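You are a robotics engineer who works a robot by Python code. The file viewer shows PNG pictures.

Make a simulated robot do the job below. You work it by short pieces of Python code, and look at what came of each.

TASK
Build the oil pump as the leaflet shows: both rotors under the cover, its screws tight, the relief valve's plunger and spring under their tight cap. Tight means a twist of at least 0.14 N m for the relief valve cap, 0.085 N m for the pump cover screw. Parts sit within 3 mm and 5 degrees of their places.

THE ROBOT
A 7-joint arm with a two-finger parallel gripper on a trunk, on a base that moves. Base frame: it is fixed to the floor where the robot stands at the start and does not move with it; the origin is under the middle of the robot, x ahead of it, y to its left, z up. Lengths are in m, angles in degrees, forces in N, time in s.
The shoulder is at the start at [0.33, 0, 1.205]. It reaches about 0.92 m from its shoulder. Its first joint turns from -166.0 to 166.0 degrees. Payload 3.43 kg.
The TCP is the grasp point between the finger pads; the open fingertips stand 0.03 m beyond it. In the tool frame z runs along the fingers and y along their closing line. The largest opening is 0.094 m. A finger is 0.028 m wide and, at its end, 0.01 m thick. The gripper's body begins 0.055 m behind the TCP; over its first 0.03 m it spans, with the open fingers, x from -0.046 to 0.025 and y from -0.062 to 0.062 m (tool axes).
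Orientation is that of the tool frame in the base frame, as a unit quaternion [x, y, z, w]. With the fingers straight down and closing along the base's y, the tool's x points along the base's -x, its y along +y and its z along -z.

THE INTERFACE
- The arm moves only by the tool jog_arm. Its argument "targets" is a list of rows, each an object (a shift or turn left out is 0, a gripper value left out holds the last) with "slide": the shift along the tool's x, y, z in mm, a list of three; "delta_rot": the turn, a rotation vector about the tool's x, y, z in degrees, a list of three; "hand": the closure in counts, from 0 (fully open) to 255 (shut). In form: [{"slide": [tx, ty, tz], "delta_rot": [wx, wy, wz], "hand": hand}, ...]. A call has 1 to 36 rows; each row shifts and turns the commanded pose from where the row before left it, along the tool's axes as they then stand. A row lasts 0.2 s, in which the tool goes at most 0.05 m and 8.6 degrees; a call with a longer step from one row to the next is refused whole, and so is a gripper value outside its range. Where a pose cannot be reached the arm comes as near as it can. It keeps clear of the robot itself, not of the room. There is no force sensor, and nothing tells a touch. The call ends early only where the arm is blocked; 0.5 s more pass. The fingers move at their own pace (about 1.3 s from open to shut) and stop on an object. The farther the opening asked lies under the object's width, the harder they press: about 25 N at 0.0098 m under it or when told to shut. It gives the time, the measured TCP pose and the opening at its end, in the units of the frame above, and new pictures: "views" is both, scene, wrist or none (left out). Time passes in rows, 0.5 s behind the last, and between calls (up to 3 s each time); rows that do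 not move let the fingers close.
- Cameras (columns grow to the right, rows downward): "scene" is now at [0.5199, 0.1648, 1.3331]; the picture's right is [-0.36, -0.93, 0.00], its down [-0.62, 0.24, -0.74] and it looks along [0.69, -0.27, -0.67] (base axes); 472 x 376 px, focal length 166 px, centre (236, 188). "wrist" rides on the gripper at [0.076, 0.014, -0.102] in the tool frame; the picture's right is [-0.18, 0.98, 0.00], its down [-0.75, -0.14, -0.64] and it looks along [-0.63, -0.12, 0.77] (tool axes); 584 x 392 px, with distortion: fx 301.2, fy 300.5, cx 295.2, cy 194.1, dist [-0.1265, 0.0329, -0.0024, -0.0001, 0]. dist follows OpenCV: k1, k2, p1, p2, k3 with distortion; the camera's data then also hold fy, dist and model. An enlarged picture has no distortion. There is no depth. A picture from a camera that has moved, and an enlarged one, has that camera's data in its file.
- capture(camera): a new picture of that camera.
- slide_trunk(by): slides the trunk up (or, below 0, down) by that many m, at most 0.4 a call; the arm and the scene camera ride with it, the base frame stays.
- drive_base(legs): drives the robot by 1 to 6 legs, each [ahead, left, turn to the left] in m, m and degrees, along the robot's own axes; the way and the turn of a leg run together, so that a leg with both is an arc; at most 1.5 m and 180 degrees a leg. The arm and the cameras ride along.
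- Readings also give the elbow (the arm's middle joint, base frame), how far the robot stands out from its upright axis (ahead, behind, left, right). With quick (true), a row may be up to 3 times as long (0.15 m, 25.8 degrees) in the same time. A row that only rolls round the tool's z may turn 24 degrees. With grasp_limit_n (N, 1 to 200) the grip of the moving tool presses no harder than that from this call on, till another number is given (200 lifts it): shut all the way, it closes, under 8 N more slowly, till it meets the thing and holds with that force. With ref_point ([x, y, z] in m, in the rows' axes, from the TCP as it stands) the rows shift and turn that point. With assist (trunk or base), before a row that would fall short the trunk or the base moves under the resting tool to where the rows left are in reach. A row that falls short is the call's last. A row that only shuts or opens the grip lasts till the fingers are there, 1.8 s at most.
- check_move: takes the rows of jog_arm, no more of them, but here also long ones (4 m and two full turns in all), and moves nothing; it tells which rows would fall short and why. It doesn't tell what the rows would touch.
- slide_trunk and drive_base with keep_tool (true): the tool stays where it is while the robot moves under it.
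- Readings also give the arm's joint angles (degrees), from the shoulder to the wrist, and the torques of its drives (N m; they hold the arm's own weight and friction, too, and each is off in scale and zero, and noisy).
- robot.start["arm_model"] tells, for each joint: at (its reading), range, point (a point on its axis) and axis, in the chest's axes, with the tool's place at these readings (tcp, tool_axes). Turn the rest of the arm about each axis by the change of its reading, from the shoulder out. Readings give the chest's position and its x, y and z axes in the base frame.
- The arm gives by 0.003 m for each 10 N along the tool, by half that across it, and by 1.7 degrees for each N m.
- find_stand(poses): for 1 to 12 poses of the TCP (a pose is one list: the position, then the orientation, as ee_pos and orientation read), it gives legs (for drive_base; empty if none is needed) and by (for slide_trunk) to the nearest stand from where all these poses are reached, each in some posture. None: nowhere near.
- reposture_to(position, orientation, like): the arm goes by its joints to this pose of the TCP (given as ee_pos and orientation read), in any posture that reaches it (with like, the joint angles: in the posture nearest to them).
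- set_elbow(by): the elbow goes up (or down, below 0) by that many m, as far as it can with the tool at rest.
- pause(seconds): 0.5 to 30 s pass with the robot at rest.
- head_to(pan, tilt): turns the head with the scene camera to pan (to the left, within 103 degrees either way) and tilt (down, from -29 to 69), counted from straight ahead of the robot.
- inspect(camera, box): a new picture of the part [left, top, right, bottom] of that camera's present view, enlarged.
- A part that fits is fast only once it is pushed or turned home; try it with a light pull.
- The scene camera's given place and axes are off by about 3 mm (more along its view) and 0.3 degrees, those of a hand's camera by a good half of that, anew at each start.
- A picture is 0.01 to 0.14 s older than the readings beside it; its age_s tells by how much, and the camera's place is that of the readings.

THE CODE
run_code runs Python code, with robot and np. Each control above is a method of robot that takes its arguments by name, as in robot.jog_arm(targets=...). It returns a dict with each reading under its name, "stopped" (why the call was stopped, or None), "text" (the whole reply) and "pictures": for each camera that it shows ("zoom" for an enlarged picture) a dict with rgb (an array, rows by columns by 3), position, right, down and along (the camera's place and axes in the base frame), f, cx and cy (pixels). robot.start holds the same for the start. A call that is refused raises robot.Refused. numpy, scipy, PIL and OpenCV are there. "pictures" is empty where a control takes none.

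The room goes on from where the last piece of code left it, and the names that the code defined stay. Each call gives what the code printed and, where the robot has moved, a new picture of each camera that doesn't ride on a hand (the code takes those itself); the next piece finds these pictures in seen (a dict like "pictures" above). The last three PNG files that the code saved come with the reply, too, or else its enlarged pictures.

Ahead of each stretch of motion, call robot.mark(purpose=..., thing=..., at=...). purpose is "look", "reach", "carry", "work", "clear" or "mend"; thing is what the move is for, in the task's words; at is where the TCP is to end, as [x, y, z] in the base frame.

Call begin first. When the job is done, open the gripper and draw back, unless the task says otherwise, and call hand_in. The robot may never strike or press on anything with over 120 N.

Request:
begin()

```text
The code runs in /workdir/runs/start0.
clock: 0.0
ee_pos: [0.5516, 0.3546, 1.1754]
orientation: [0.0, 1.0, 0.0, 0.0]
grip_width: 0.0939
joint angles: [-107.0, 92.3, 63.8, 101.1, -97.9, -115.2, 3.5]
joint torques: [-0.59, 19.13, -8.99, -0.29, -1.21, 0.29, 0.03]
elbow: [0.2535, 0.3645, 1.2383]
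trunk travel left (down, up): [-0.4, 0.21]
robot x, y, heading: [-0.002, -0.0004, -0.2]
stands out: [0.597, 0.45, 0.467, 0.29]
chest position: [0.3303, 0.0008, 1.2043]
chest axes: [[1.0, 0.0, -0.0001], [0.0, 1.0, -0.0001], [0.0001, 0.0001, 1.0]]
head pan, tilt: [-21.3, 42.1]
at 0 s; pictures: scene
```

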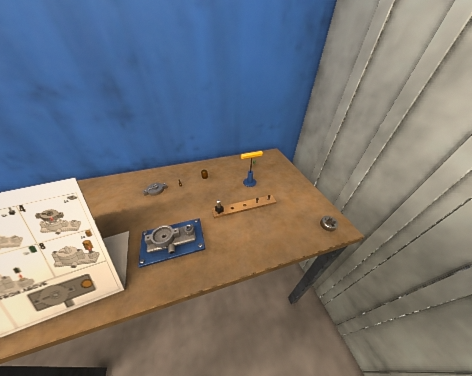

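```python
from PIL import Image
import json
print(robot.start.keys())
print(robot.start['arm_model'])
print(robot.start['text'])
def sv(p,name,scale=1):
    im=Image.fromarray(p['rgb'])
    if scale!=1: im=im.resize((int(im.width*scale),int(im.height*scale)),Image.LANCZOS)
    im.save(name)
r=robot.inspect(camera='scene',box=[0,170,130,340]); z=r['pictures']['zoom']; sv(z,'a.png'); print({k:v for k,v in z.items() if k!='rgb'}, z['rgb'].shape)
r=robot.inspect(camera='scene',box=[125,140,345,280]); z=r['pictures']['zoom']; sv(z,'b.png'); print(z['rgb'].shape)
r=robot.capture(camera='wrist'); w=r['pictures']['wrist']; sv(w,'c.png'); print({k:v for k,v in w.items() if k!='rgb'})
```

```text
dict_keys(['stopped', 'text', 'clock', 'ee_pos', 'orientation', 'grip_width', 'joint angles', 'joint torques', 'elbow', 'trunk travel left (down, up)', 'robot x, y, heading', 'stands out', 'chest position', 'chest axes', 'head pan, tilt', 'pictures', 'arm_model'])
{'at': [-106.95, 92.31, 63.8, 101.14, -97.95, -115.16, 3.47], 'range': [[-164.0, 164.0], [-66.0, 124.0], [-147.0, 147.0], [2.0, 147.0], [-164.0, 164.0], [-115.0, 115.0], [-172.0, 172.0]], 'point': [[-0.0001, -0.0001, 0.1001], [-0.0001, -0.0001, 0.0001], [-0.0325, 0.1063, 0.0046], [-0.0758, 0.3637, 0.0317], [0.0149, 0.4064, 0.0811], [0.221, 0.3543, 0.1762], [0.2209, 0.3543, 0.1062]], 'axis': [[0.0001, 0.0001, -1.0], [0.9565, 0.2916, 0.0001], [-0.2914, 0.9558, 0.0404], [0.4117, 0.1635, -0.8965], [0.9035, 0.0553, 0.425], [0.061, -0.9981, 0.0002], [-0.0002, -0.0003, -1.0]], 'slides': [False, False, False, False, False, False, False], 'tcp': [0.2209, 0.3543, -0.0288], 'tool_axes': [[-1.0, -0.0004, 0.0002], [-0.0004, 1.0, -0.0003], [-0.0002, -0.0003, -1.0]]}
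clock: 0.0
ee_pos: [0.5516, 0.3546, 1.1754]
orientation: [0.0, 1.0, 0.0, 0.0]
grip_width: 0.0939
joint angles: [-107.0, 92.3, 63.8, 101.1, -97.9, -115.2, 3.5]
joint torques: [-0.59, 19.13, -8.99, -0.29, -1.21, 0.29, 0.03]
elbow: [0.2535, 0.3645, 1.2383]
trunk travel left (down, up): [-0.4, 0.21]
robot x, y, heading: [-0.002, -0.0004, -0.2]
stands out: [0.597, 0.45, 0.467, 0.29]
chest position: [0.3303, 0.0008, 1.2043]
chest axes: [[1.0, 0.0, -0.0001], [0.0, 1.0, -0.0001], [0.0001, 0.0001, 1.0]]
head pan, tilt: [-21.3, 42.1]
{'position': array([0.5199, 0.1648, 1.3331]), 'right': array([-3.627e-01, -9.319e-01,  1.000e-04]), 'down': array([-0.6246,  0.243 , -0.7422]), 'along': array([ 0.6916, -0.2692, -0.6702]), 'f': 366.7, 'cx': 522.0, 'cy': 39.8, 'age_s': 0.024} (376, 472, 3)
(376, 472, 3)
{'position': array([0.4747, 0.3697, 1.2791]), 'right': array([ 0.1835,  0.983 , -0.0011]), 'down': array([ 0.7542, -0.14  ,  0.6415]), 'along': array([ 0.6304, -0.1185, -0.7671]), 'f': 301.2, 'cx': 295.2, 'cy': 194.1, 'fy': 300.5, 'dist': array([-1.265e-01,  3.290e-02, -2.400e-03, -1.000e-04,  0.000e+00]), 'model': 'radial', 'age_s': 0.031}
at 0 s; pictures: a.png, b.png, c.png
```

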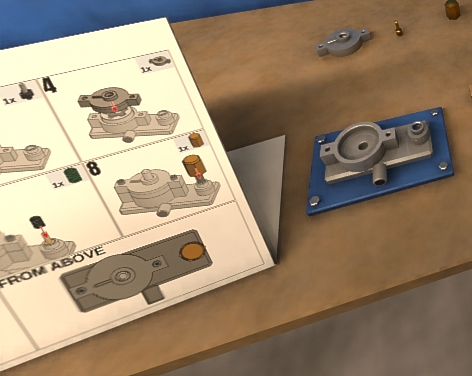

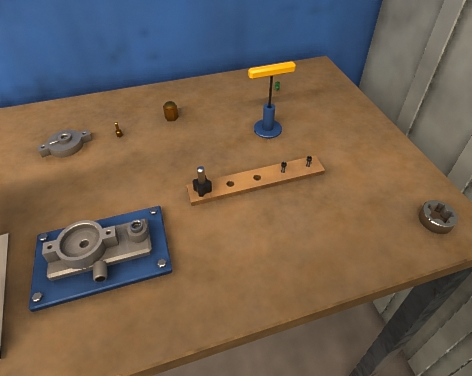

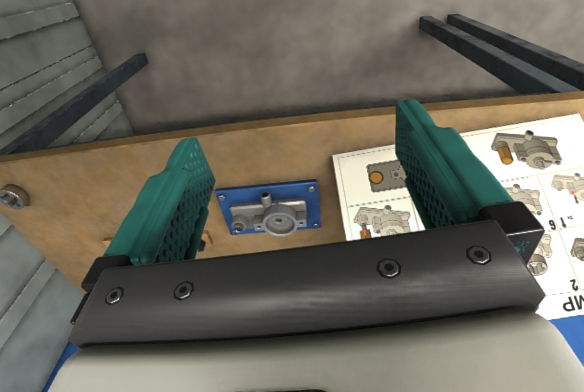

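```python
robot.mark(purpose="look", thing="leaflet", at=[0.5516,0.3546,1.1754])
r=robot.head_to(pan=15,tilt=42)
p=r['pictures']['scene']; sv(p,'a.png',2); print({k:v for k,v in p.items() if k!='rgb'})
```

```text
{'position': array([0.5228, 0.2167, 1.333 ]), 'right': array([ 2.590e-01, -9.659e-01,  1.000e-04]), 'down': array([-0.6474, -0.1736, -0.7421]), 'along': array([ 0.7168,  0.1922, -0.6703]), 'f': 165.8, 'cx': 236.0, 'cy': 188.0, 'age_s': 0.039}
at 1 s; pictures: scene, a.png
```

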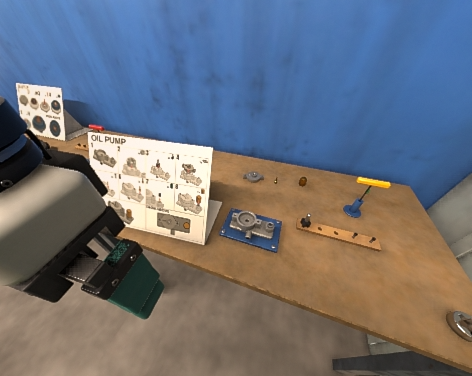

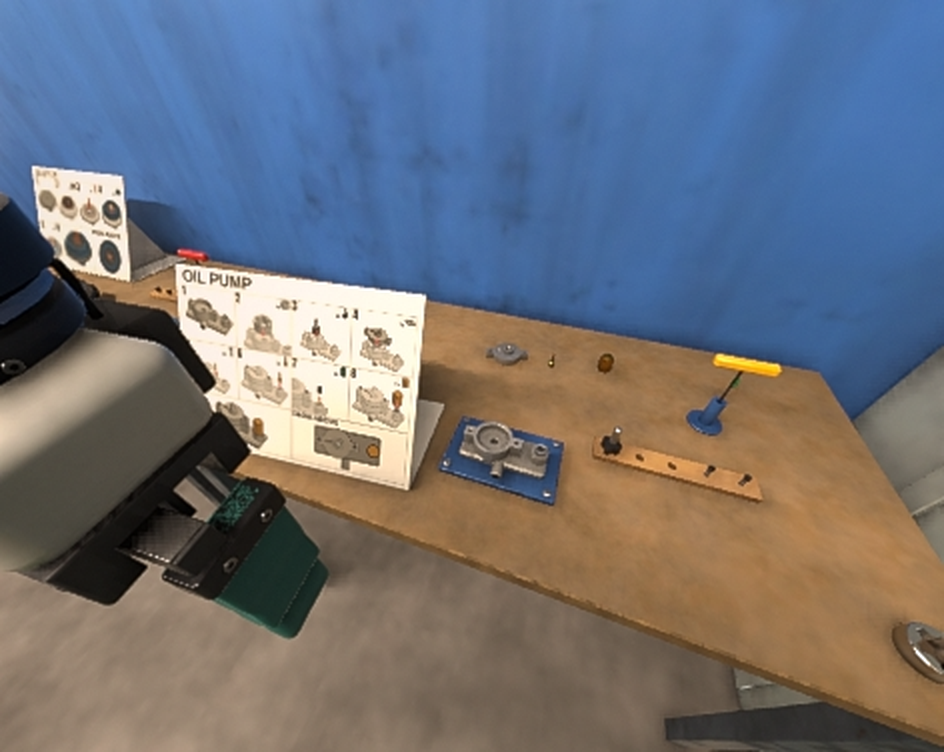

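```python
def zoom(cam,box,name,scale=2):
    r=robot.inspect(camera=cam,box=box); z=r['pictures']['zoom']; sv(z,name,scale); return z
z=zoom('scene',[84,130,164,194],'a.png')
z=zoom('scene',[140,140,220,204],'b.png')
z=zoom('scene',[84,170,164,234],'c.png')
```

```text
at 1 s; pictures: a.png, b.png, c.png
```

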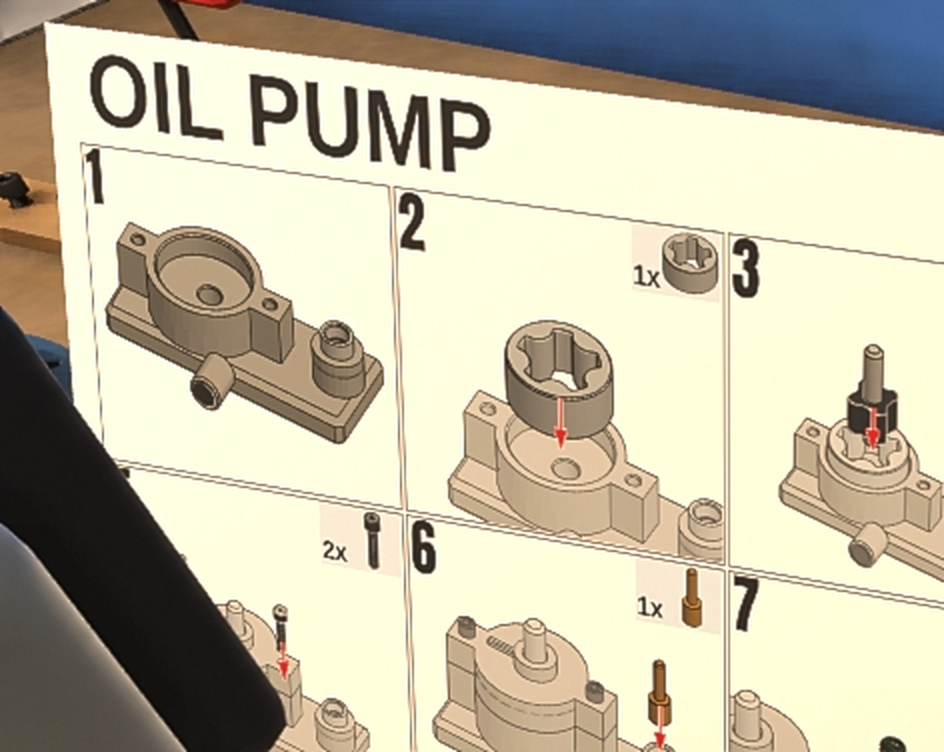

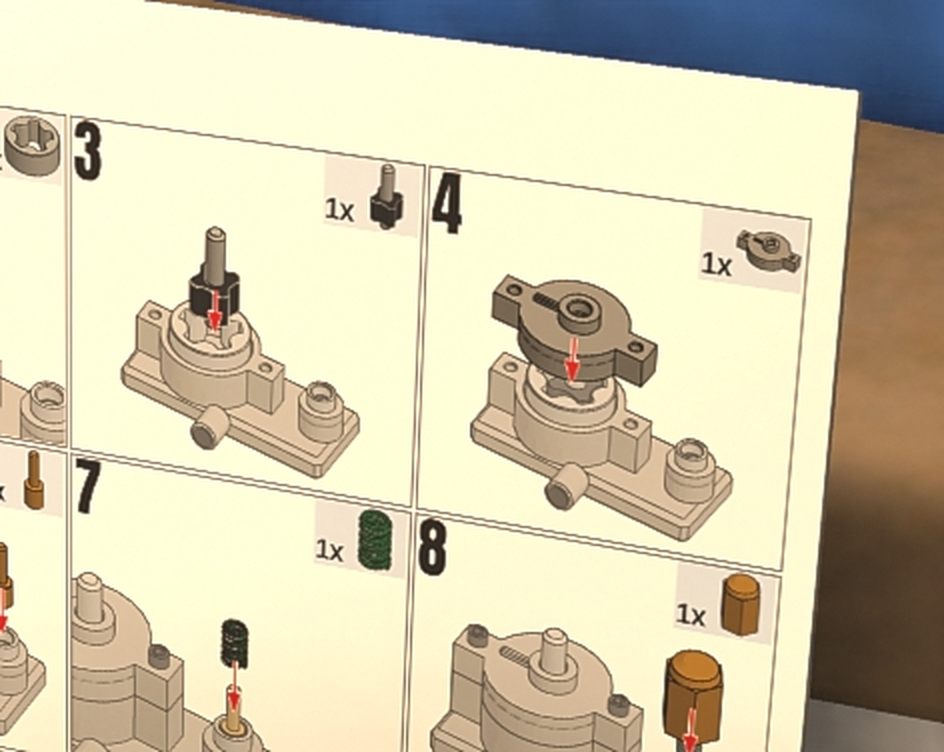

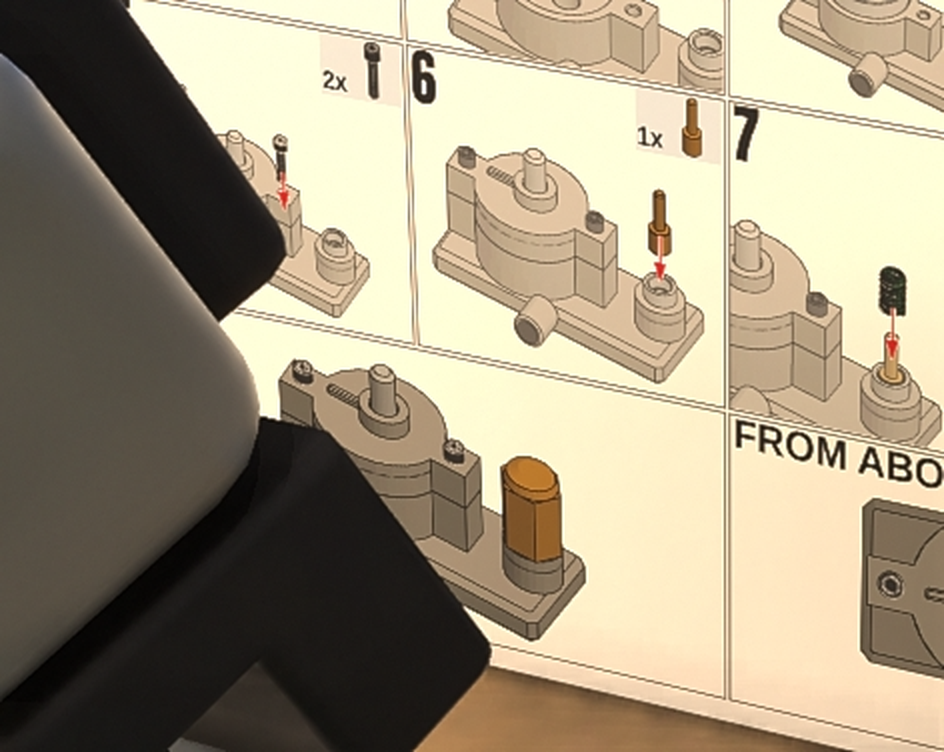

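```python
z=zoom('scene',[140,180,220,244],'a.png')
z=zoom('wrist',[440,110,584,210],'b.png')
z=zoom('wrist',[480,170,584,320],'c.png')
```

```text
at 1 s; pictures: a.png, b.png, c.png
```

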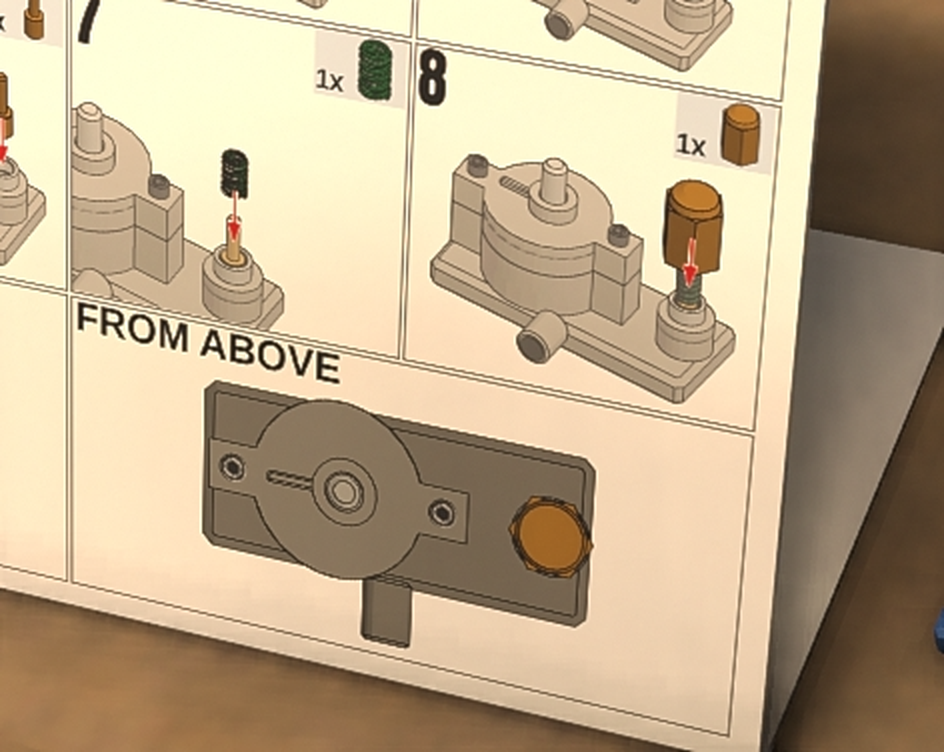

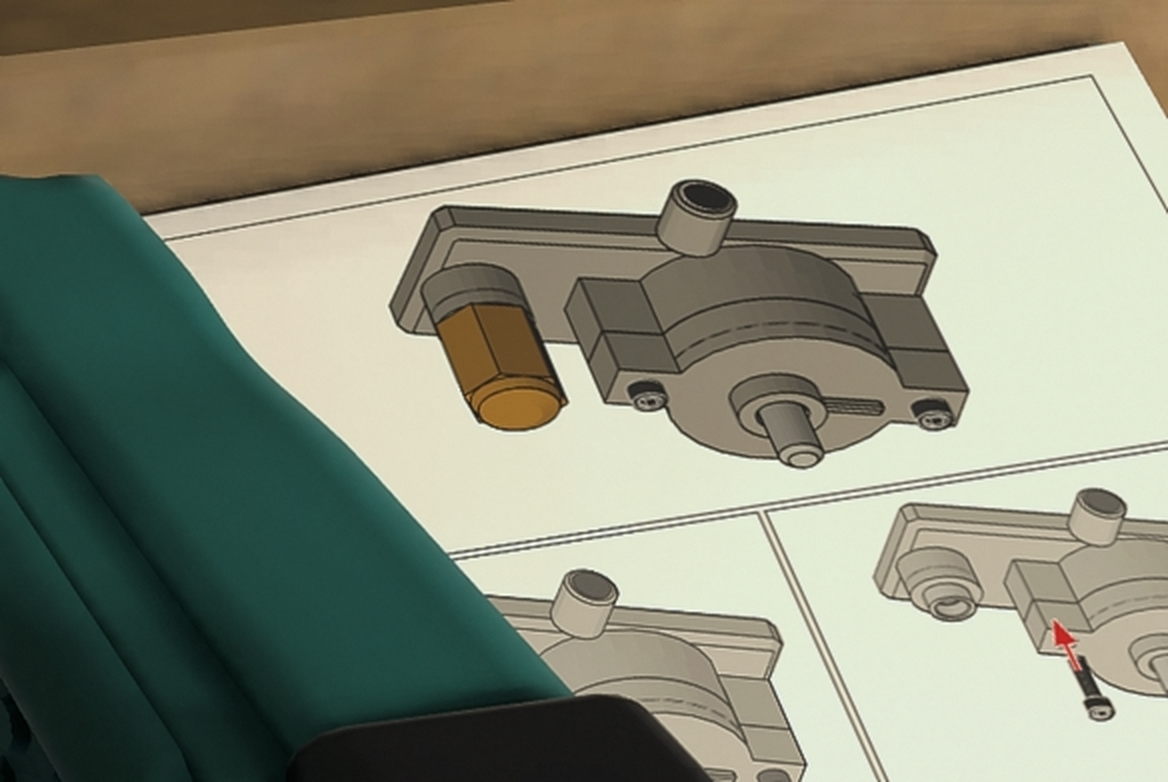

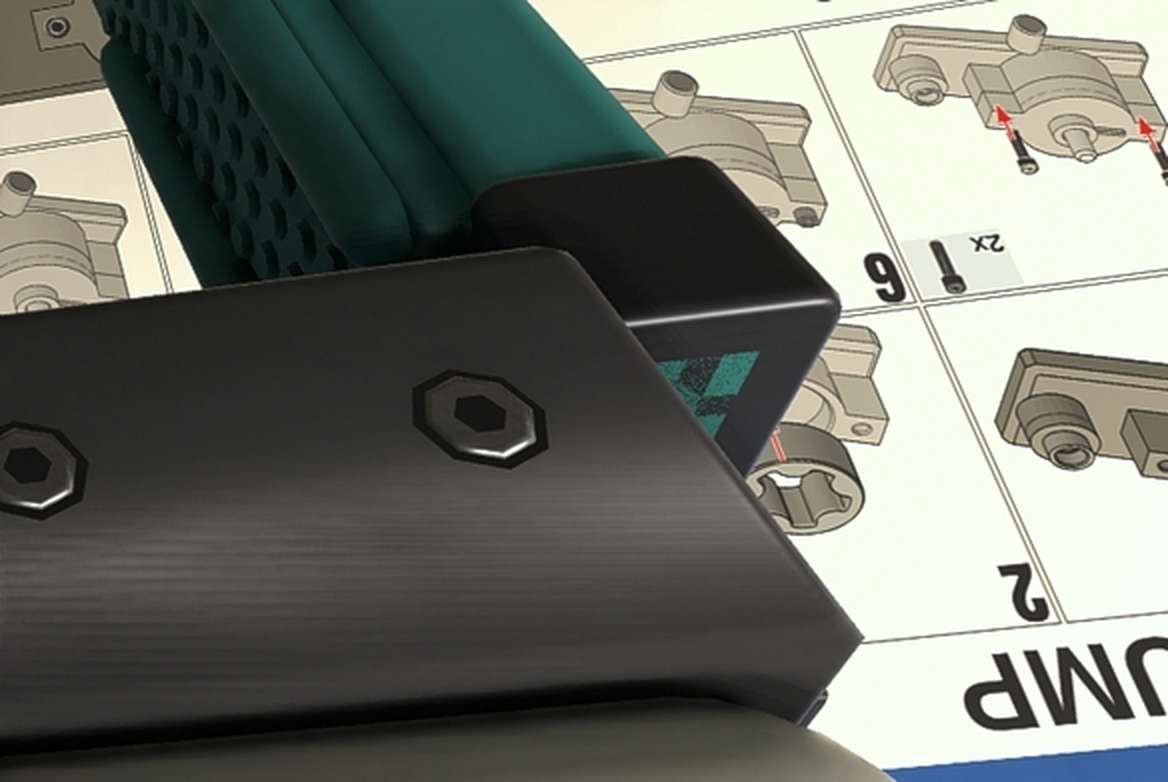

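```python
Z={}
Z['s1_body']=zoom('scene',[212,195,290,257],'a.png')
Z['s1_cover']=zoom('scene',[236,150,314,212],'b.png')
Z['s1_rack']=zoom('scene',[292,200,388,262],'c.png')
```

```text
at 1 s; pictures: a.png, b.png, c.png
```

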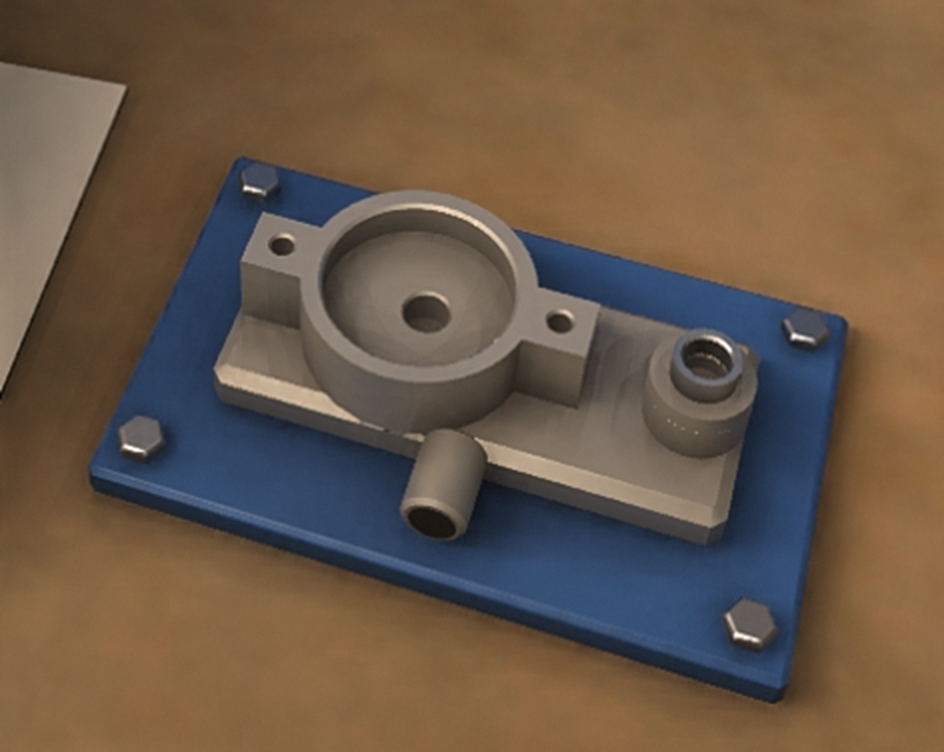

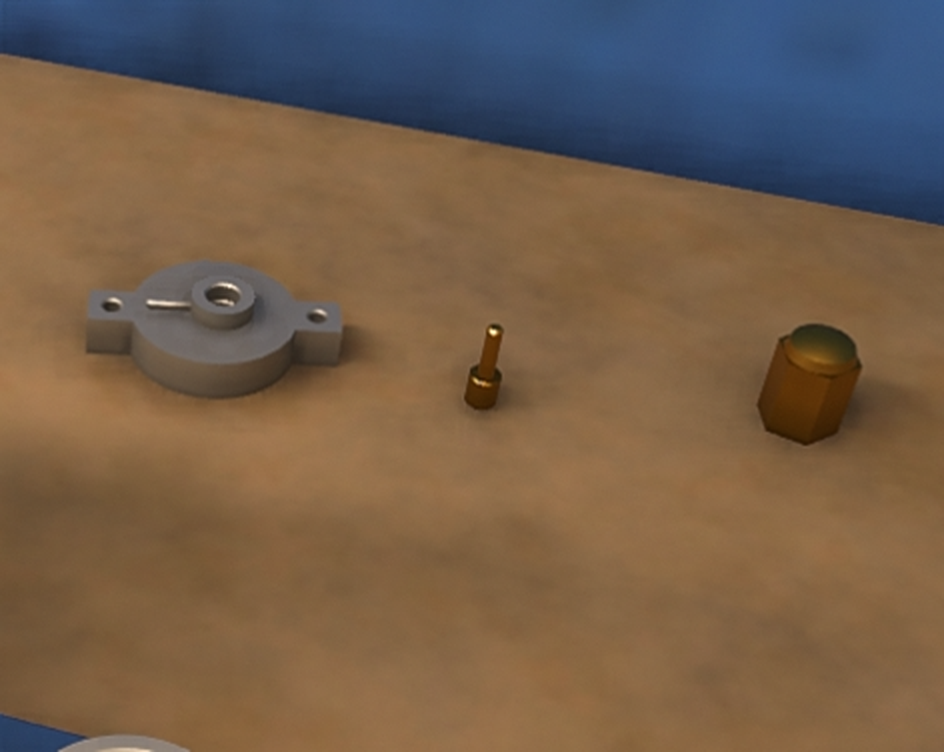

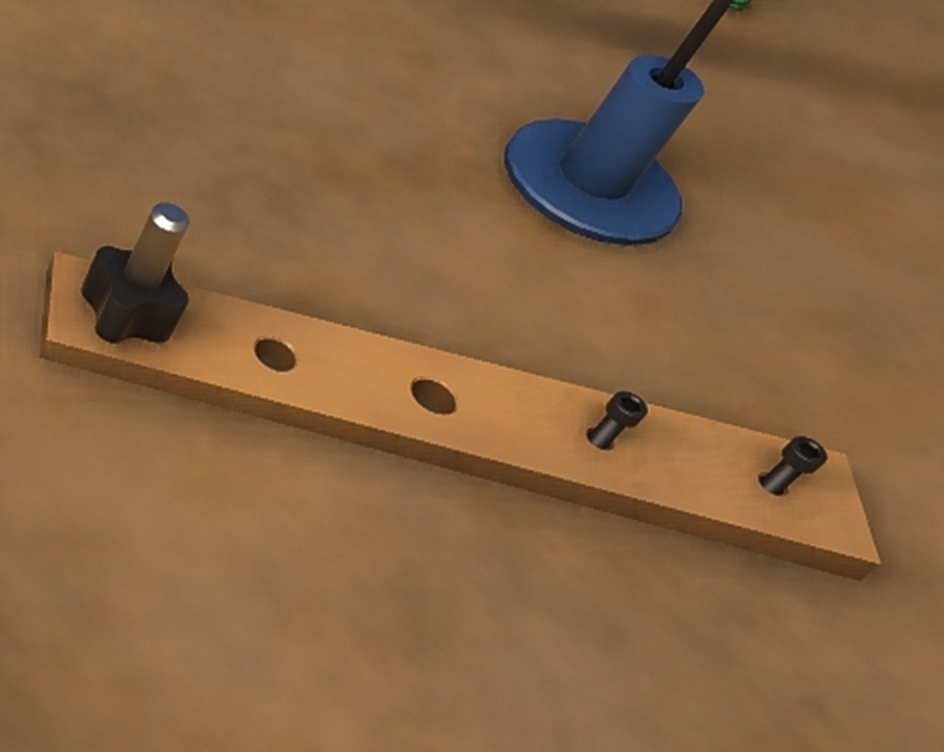

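```python
Z['s1_key']=zoom('scene',[325,165,403,227],'a.png')
Z['s1_outer']=zoom('scene',[410,295,472,357],'b.png')
Z['w0_body']=zoom('wrist',[210,170,330,250],'c.png')
```

```text
at 1 s; pictures: a.png, b.png, c.png
```

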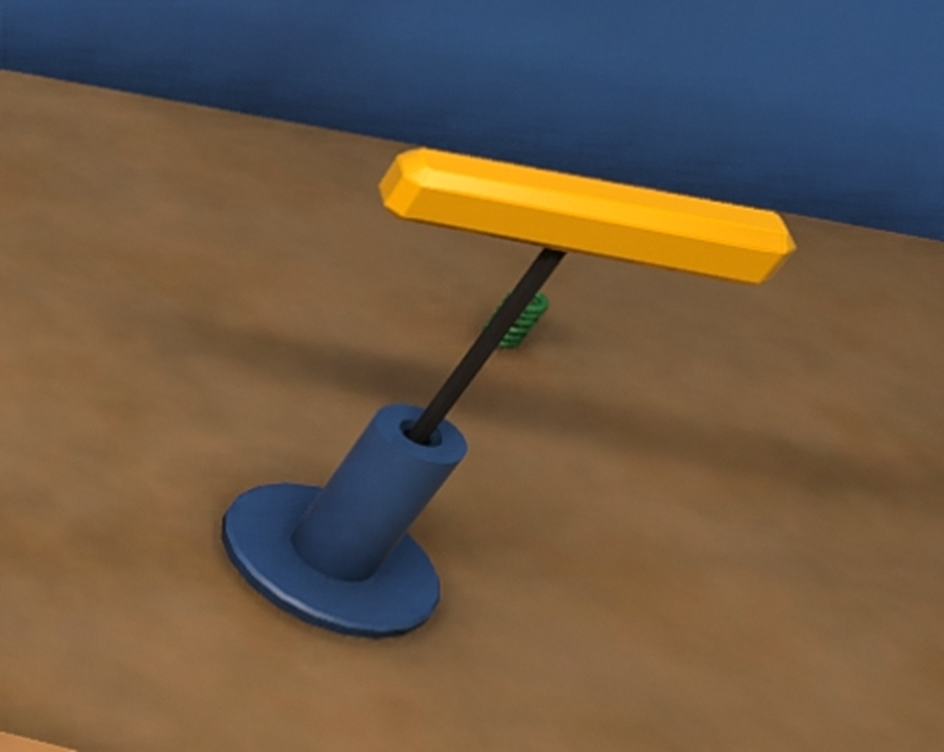

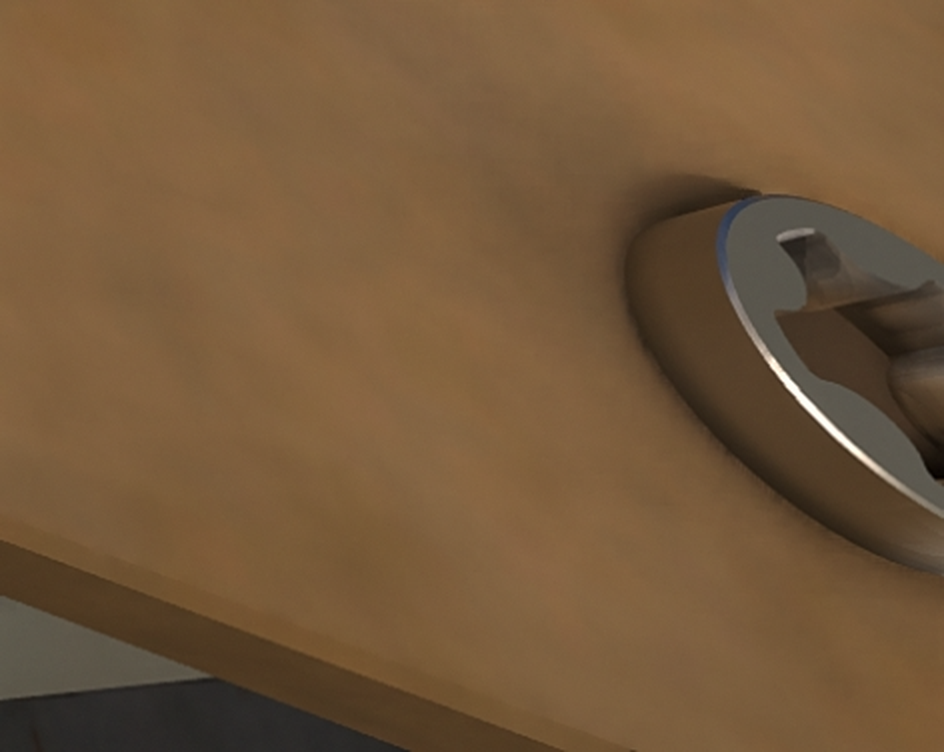

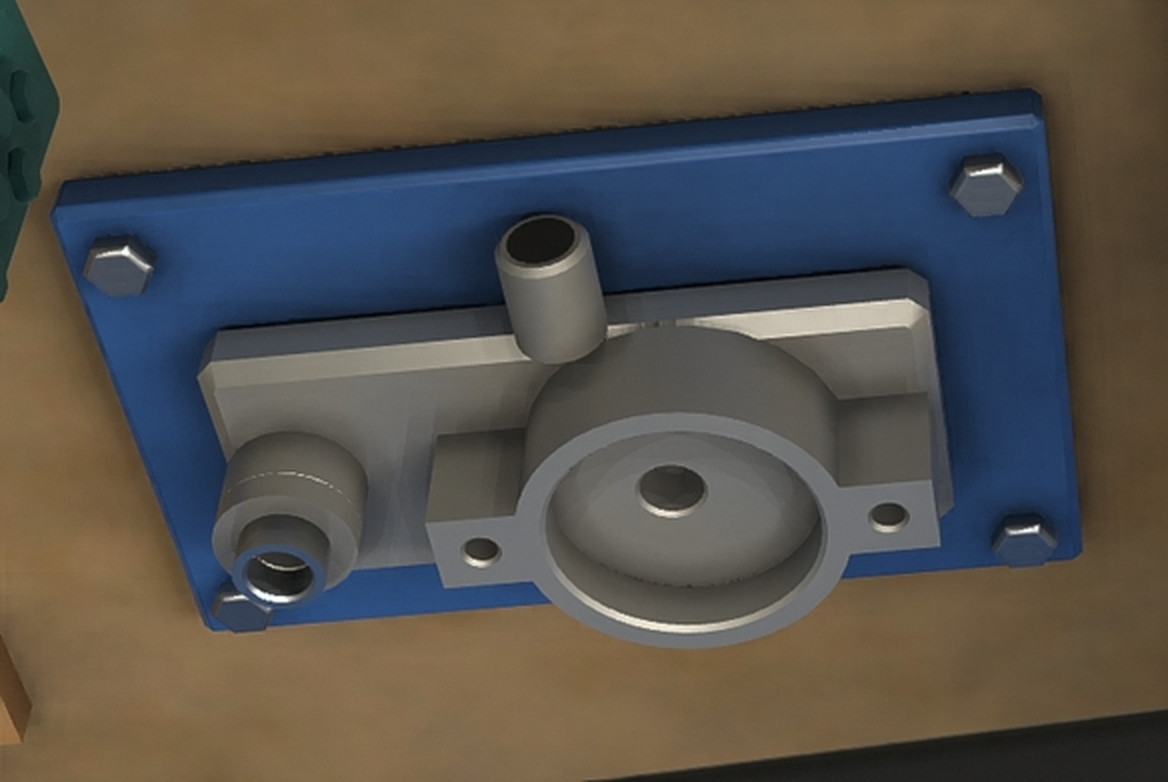

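```python
import cv2
from scipy.spatial.transform import Rotation as Rot
from scipy.optimize import least_squares
np.set_printoptions(precision=4,suppress=True,linewidth=150)
def ray(p,u,v,s=2):
    u=u/s; v=v/s
    if 'dist' in p and p.get('dist') is not None:
        K=np.array([[p['f'],0,p['cx']],[0,p['fy'],p['cy']],[0,0,1]])
        x,y=cv2.undistortPoints(np.array([[[u,v]]],float),K,np.array(p['dist']))[0,0]
    else:
        x=(u-p['cx'])/p['f']; y=(v-p['cy'])/p.get('fy',p['f'])
    d=x*np.array(p['right'])+y*np.array(p['down'])+np.array(p['along'])
    return np.array(p['position']),d/np.linalg.norm(d)
def onz(p,u,v,z,s=2):
    o,d=ray(p,u,v,s); return o+d*(z-o[2])/d[2]
def tri(rays):
    A=np.zeros((3,3));b=np.zeros(3)
    for o,d in rays:
        M=np.eye(3)-np.outer(d,d);A+=M;b+=M@o
    X=np.linalg.solve(A,b)
    return X,[float(np.round(1000*np.linalg.norm(np.cross(X-o,d)),2)) for o,d in rays]
def proj(p,X,s=2):
    X=np.atleast_2d(X)-np.array(p['position'])
    c=np.stack([X@p['right'],X@p['down'],X@p['along']],1)
    x=c[:,0]/c[:,2];y=c[:,1]/c[:,2]
    if p.get('dist') is not None:
        k1,k2,p1,p2,k3=p['dist'];r2=x*x+y*y;g=1+k1*r2+k2*r2*r2+k3*r2**3
        x,y=x*g+2*p1*x*y+p2*(r2+2*x*x),y*g+p1*(r2+2*y*y)+2*p2*x*y
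    return np.stack([x*p['f']+p['cx'],y*p.get('fy',p['f'])+p['cy']],1)*s
S=Z['s1_body'];W=Z['w0_body']
print({k:v for k,v in W.items() if k!='rgb'})
pts={'holeL':((282,244),(888,515)),'holeR':((561,320),(481,551)),'valve':((707,355),(280,574)),'shaft':((427,311),(672,490)),
'bNL':((141,434),(986,190)),'bNR':((750,620),(118,270)),'bFL':((259,178),(1025,542)),'bFR':((805,324),(242,610)),
'plateNLbot':((92,489),(1036,90)),'plateNRbot':((778,702),(64,183))}
for k,(a,b) in pts.items(): print(k,*tri([ray(S,*a),ray(W,*b)]))
```

```text
{'position': array([0.4747, 0.3697, 1.2791]), 'right': array([ 0.1834,  0.983 , -0.0011]), 'down': array([ 0.7542, -0.14  ,  0.6415]), 'along': array([ 0.6304, -0.1185, -0.7671]), 'f': 1447.4, 'cx': 415.5, 'cy': 117.1, 'age_s': 0.045}
holeL [0.8578 0.3088 0.8977] [0.37, 0.37]
holeR [0.8535 0.2311 0.8969] [0.07, 0.07]
valve [0.851  0.1925 0.8987] [0.02, 0.02]
shaft [0.8556 0.2673 0.8854] [0.09, 0.09]
bNL [0.811  0.3358 0.8641] [0.4, 0.4]
bNR [0.7998 0.1714 0.8639] [0.19, 0.19]
bFL [0.9079 0.3297 0.8614] [0.94, 0.94]
bFR [0.8959 0.1646 0.8626] [0.17, 0.17]
plateNLbot [0.8002 0.3472 0.8497] [0.01, 0.01]
plateNRbot [0.7888 0.1611 0.8483] [0.56, 0.56]
at 1 s; pictures: none, as the robot has not moved
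```

```python
T=0.850
C=Z['s1_cover'];R=Z['s1_rack'];K=Z['s1_key']
def hgt(p,base,top):
    # point on the ray of 'top' nearest to the vertical through base
    X,_=tri([(np.array(base),np.array([0,0,1.])),ray(p,*top)]); return X
print('cover earL bottom',onz(C,86,352,T),'earR bottom',onz(C,336,365,T))
for zz in (0.862,0.866,0.870): print(zz,onz(C,111,303,zz),onz(C,317,316,zz),onz(C,87,320,zz),onz(C,340,333,zz))
b=onz(C,481,398,T);print('plunger',b,hgt(C,b,(495,329)),hgt(C,b,(485,375)))
b=onz(C,802,413,T);print('cap',b,hgt(C,b,(823,345)))
print('rack',onz(R,41,357,T),onz(R,860,580,T),hgt(R,onz(R,860,580,T),(879,563)),hgt(R,onz(R,41,357,T),(43,341)))
for q in [(275,354),(433,396),(600,437),(772,483)]: print(onz(R,*q,0.862))
for q,t in [((600,437),(629,404)),((772,483),(808,450))]: print(hgt(R,onz(R,*q,0.862),t))
b=onz(K,331,560,T+0.003);print('stand',b,hgt(K,b,(420,434)),hgt(K,b,(553,250)),hgt(K,b,(592,195)))
b=onz(K,503,340,T);print('spring',b,hgt(K,b,(530,300)))
P0=robot.start['pictures']['scene']
print('outer',onz(P0,329,223,T+0.012,1))
print('table corners',onz(P0,365,237,T,1),onz(P0,277,148,T,1),onz(P0,0,352,T,1))
P1=seen['scene']
print('leaflet',onz(P1,205,245,T,1),onz(P1,222,202,T,1),hgt(P1,onz(P1,222,202,T,1),(213,147*1)))
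z=zoom('wrist',[0,160,80,220],'a.png');Z['w0_outer']=z
z=zoom('scene',[0,70,130,170],'b.png')
```

```text
cover earL bottom [1.1077 0.3395 0.85  ] earR bottom [1.1247 0.2462 0.85  ]
0.862 [1.1247 0.334  0.862 ] [1.1372 0.2565 0.862 ] [1.1121 0.3405 0.862 ] [1.1291 0.2466 0.862 ]
0.866 [1.1196 0.333  0.866 ] [1.1319 0.2562 0.866 ] [1.1071 0.3395 0.866 ] [1.1239 0.2464 0.866 ]
0.87 [1.1145 0.332  0.87  ] [1.1267 0.2558 0.87  ] [1.1021 0.3384 0.87  ] [1.1188 0.2461 0.87  ]
plunger [1.1193 0.1914 0.85  ] [1.1193 0.1915 0.8826] [1.1193 0.1915 0.861 ]
cap [1.1414 0.0763 0.85  ] [1.1415 0.0767 0.8818]
rack [0.8906 0.1028 0.85  ] [ 0.8726 -0.1424  0.85  ] [ 0.8727 -0.1423  0.8604] [0.8908 0.1035 0.8585]
[0.9033 0.0291 0.862 ]
[ 0.8995 -0.0198  0.862 ]
[ 0.897  -0.0695  0.862 ]
[ 0.8931 -0.1181  0.862 ]
[ 0.897  -0.0695  0.8813]
[ 0.893  -0.1182  0.8819]
stand [ 1.0238 -0.0996  0.853 ] [ 1.0239 -0.0994  0.909 ] [ 1.024  -0.0993  0.9801] [ 1.024  -0.0993  0.999 ]
spring [ 1.1511 -0.1834  0.85  ] [ 1.1513 -0.1832  0.8686]
outer [ 0.7229 -0.2572  0.862 ]
table corners [ 0.642  -0.3362  0.85  ] [ 1.2602 -0.3844  0.85  ] [0.7229 0.6111 0.85  ]
leaflet [0.7555 0.3801 0.85  ] [0.9447 0.3874 0.85  ] [0.8708 0.4541 1.288 ]
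at 1 s; pictures: a.png, b.png
```

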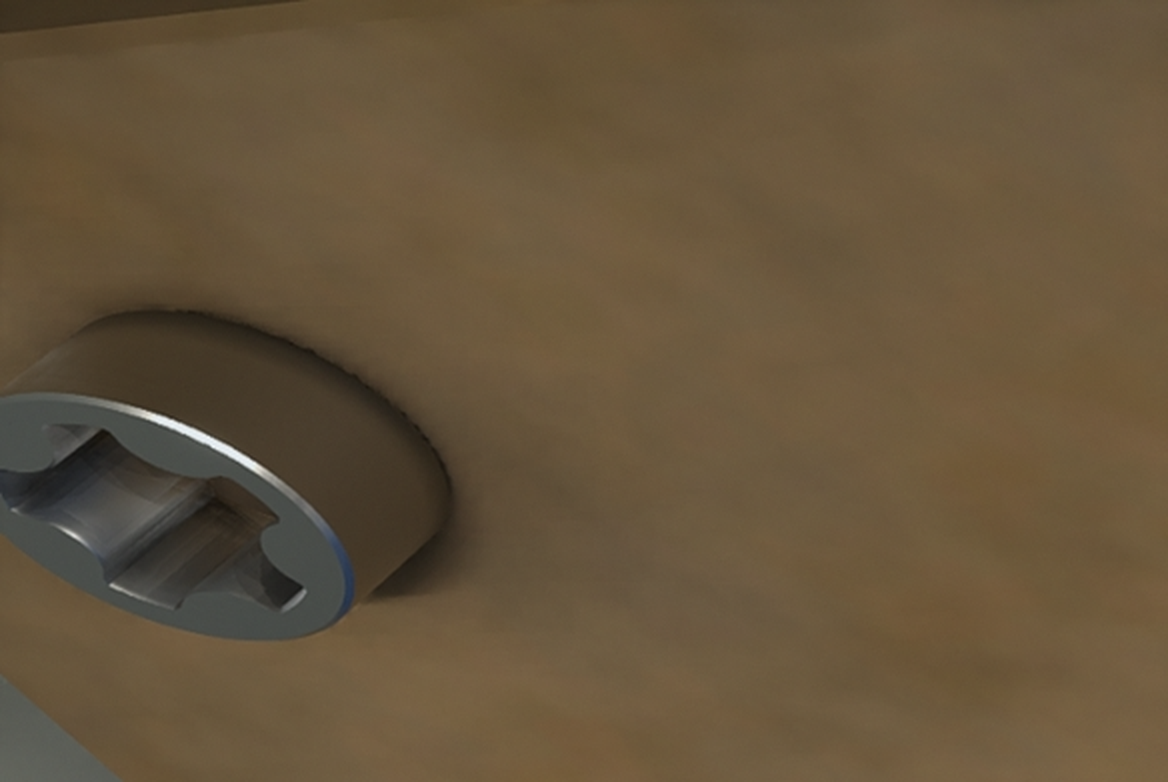

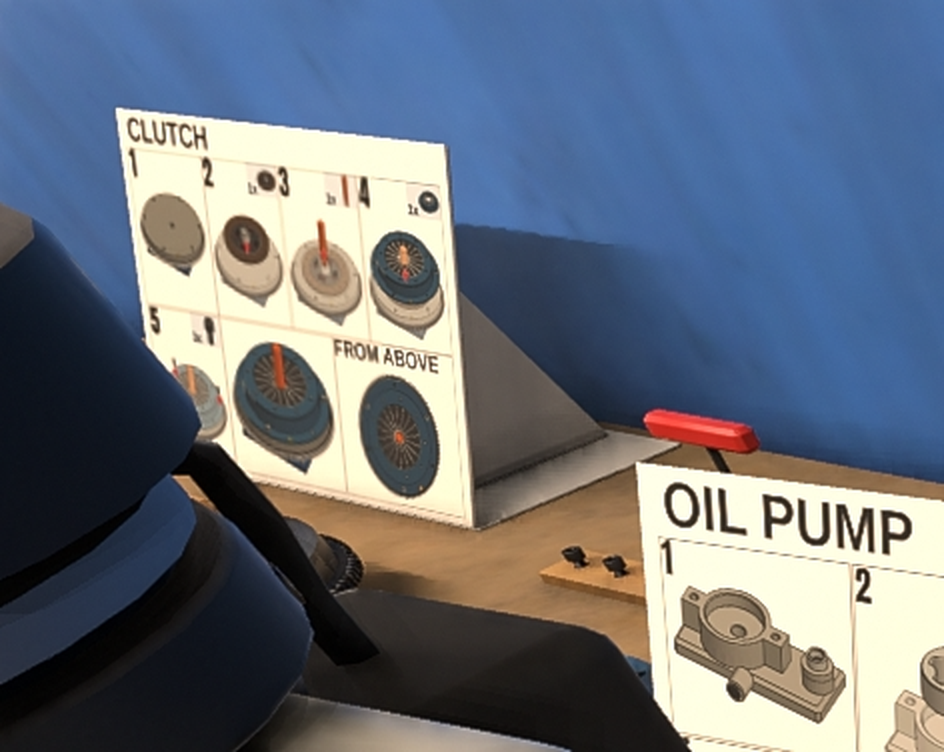

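```python
q0=[0,1,0,0]
poses=[[0.72,-0.257,0.89],[0.855,0.27,0.93],[0.907,0.078,0.93],[1.125,0.295,0.885],[0.893,-0.118,0.905],[1.024,-0.1,1.09],[0.858,0.309,1.08],[1.119,0.191,0.9],[1.151,-0.183,0.888],[1.141,0.077,0.895],[1.125,0.295,0.97],[1.151,-0.183,0.97]]
r=robot.find_stand(poses=[p+q0 for p in poses]); print(r['text'])
for i in range(3):
    r=robot.capture(camera='wrist'); print(r['text']); print(r.keys())
# leaflet top corner
o,d=ray(P1,213,147,1)
a=np.array([0.7555,0.3801,0.85]);b=np.array([0.9447,0.3874,0.85]);n=np.cross(b-a,[0,0,1]);print(o+d*((a-o)@n)/(d@n))
print(tri([ray(P1,213,147,1),ray(P0,75.5,178,1)]))
print([m for m in dir(robot) if not m.startswith('_')])
```

```text
legs: [[0.3, 0.0, 0.0]]
by: 0.0
taken
dict_keys(['stopped', 'text', 'taken', 'pictures'])
taken
dict_keys(['stopped', 'text', 'taken', 'pictures'])
taken
dict_keys(['stopped', 'text', 'taken', 'pictures'])
[0.9085 0.386  1.1097]
(array([0.9023, 0.3834, 1.1125]), [0.7, 0.7])
['Refused', 'start']
at 1 s; pictures: scene
```

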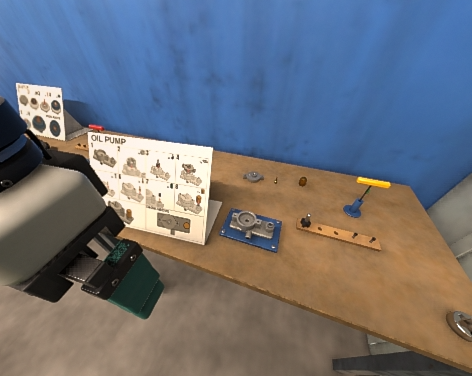

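```python
print('leg foot scene',onz(P0,293,303,0,1))
for q in [(145,56),(145,66),(422,20),(452,17)]: print(onz(w,*q,0,1))
print('wall base',onz(P0,320,290,0,1),onz(P0,365,375,0,1))
print('table edge', [onz(P1,*q,T,1) for q in [(200,266),(300,305),(440,360)]])
AM=robot.start['arm_model']
Q0=np.array(AM['at']);PT=np.array(AM['point']);AX=np.array(AM['axis']);AX/=np.linalg.norm(AX,axis=1)[:,None]
RNG=np.array(AM['range'])
def fk(q,chest):
    Rm=np.eye(3);t=np.zeros(3);P=[]
    for i in range(7):
        P.append(Rm@PT[i]+t+chest)
        Ri=Rot.from_rotvec(AX[i]*np.radians(q[i]-Q0[i])).as_matrix()
        t=Rm@(PT[i]-Ri@PT[i])+t;Rm=Rm@Ri
    return Rm@np.array(AM['tcp'])+t+chest, Rm@np.array(AM['tool_axes']).T, np.array(P)
p,Rr,P=fk(np.zeros(7),np.zeros(3));print(p,Rr,P)
def Ryaw(a):
    return Rot.from_euler('z',a,degrees=True).as_matrix()@np.diag([-1.,1,-1])
def ik(pos,Rm,chest,qi,w=0.0):
    def f(q):
        p,Rr,_=fk(q,chest)
        return np.r_[(p-pos)*1000,Rot.from_matrix(Rr@Rm.T).as_rotvec()*200,1e-3*(q-qi)]
    s=least_squares(f,np.clip(qi,RNG[:,0]+.01,RNG[:,1]-.01),bounds=(RNG[:,0],RNG[:,1]))
    return s.x,np.linalg.norm(s.fun[:6])
z=zoom('wrist',[0,0,292,196],'a.png')
```

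```text
leg foot scene [ 0.6703 -0.3089  0.    ]
[ 0.6747 -0.3055  0.    ]
[ 0.713  -0.3247  0.    ]
[0.749  0.8183 0.    ]
[0.7541 0.9373 0.    ]
wall base [ 0.6661 -0.5354  0.    ] [ 0.2589 -0.4722  0.    ]
table edge [array([0.6915, 0.3684, 0.85  ]), array([0.6684, 0.0941, 0.85  ]), array([ 0.6448, -0.1779,  0.85  ])]
[ 0.0001 -0.0645 -0.905 ] [[-1.      0.0002  0.0001]
 [ 0.0002  1.      0.0001]
 [-0.0001  0.0001 -1.    ]] [[-0.0001 -0.0001  0.1001]
 [-0.0001 -0.0001  0.0001]
 [-0.0001 -0.0001 -0.1112]
 [ 0.0375 -0.     -0.3709]
 [ 0.0001 -0.     -0.4762]
 [ 0.0001 -0.0646 -0.7   ]
 [ 0.     -0.0645 -0.77  ]]
at 1 s; pictures: a.png
```

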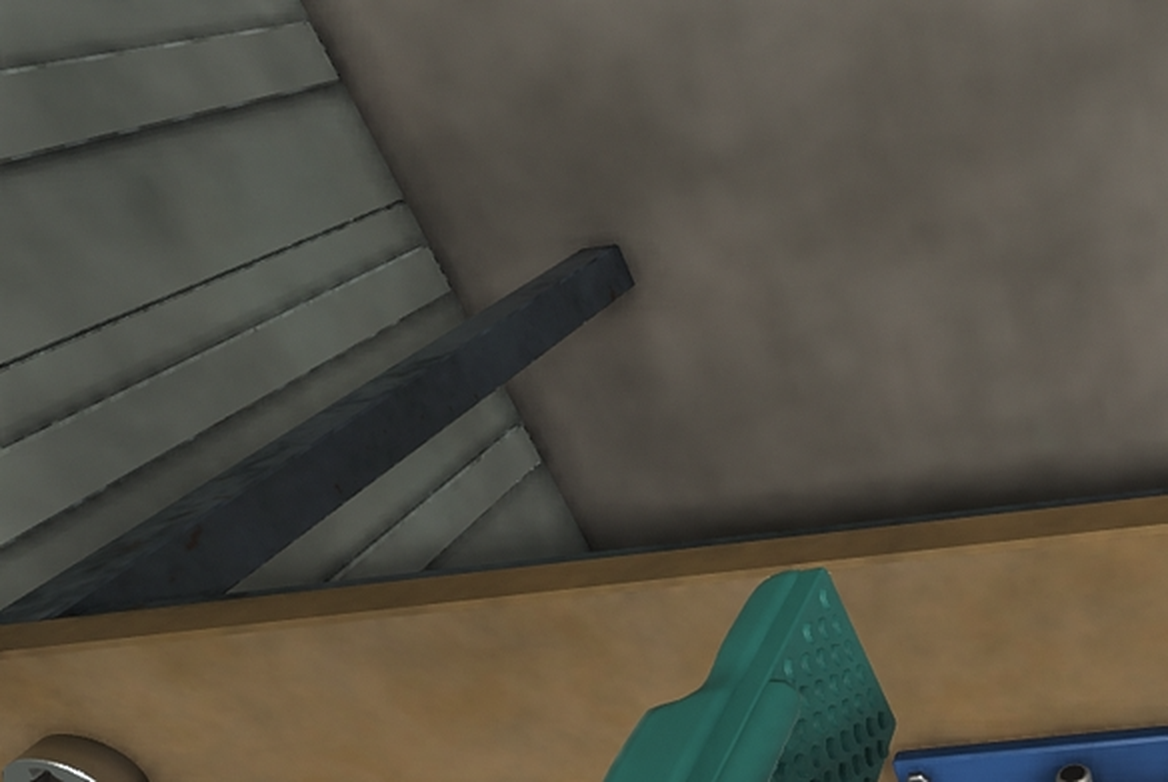

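```python
Z['w0_p2']=zoom('wrist',[520,225,584,290],'a.png')
Z['s1_p2']=zoom('scene',[116,146,164,184],'b.png')
Z['s1_inner']=zoom('scene',[290,205,326,235],'c.png')
```

```text
at 1 s; pictures: a.png, b.png, c.png
```

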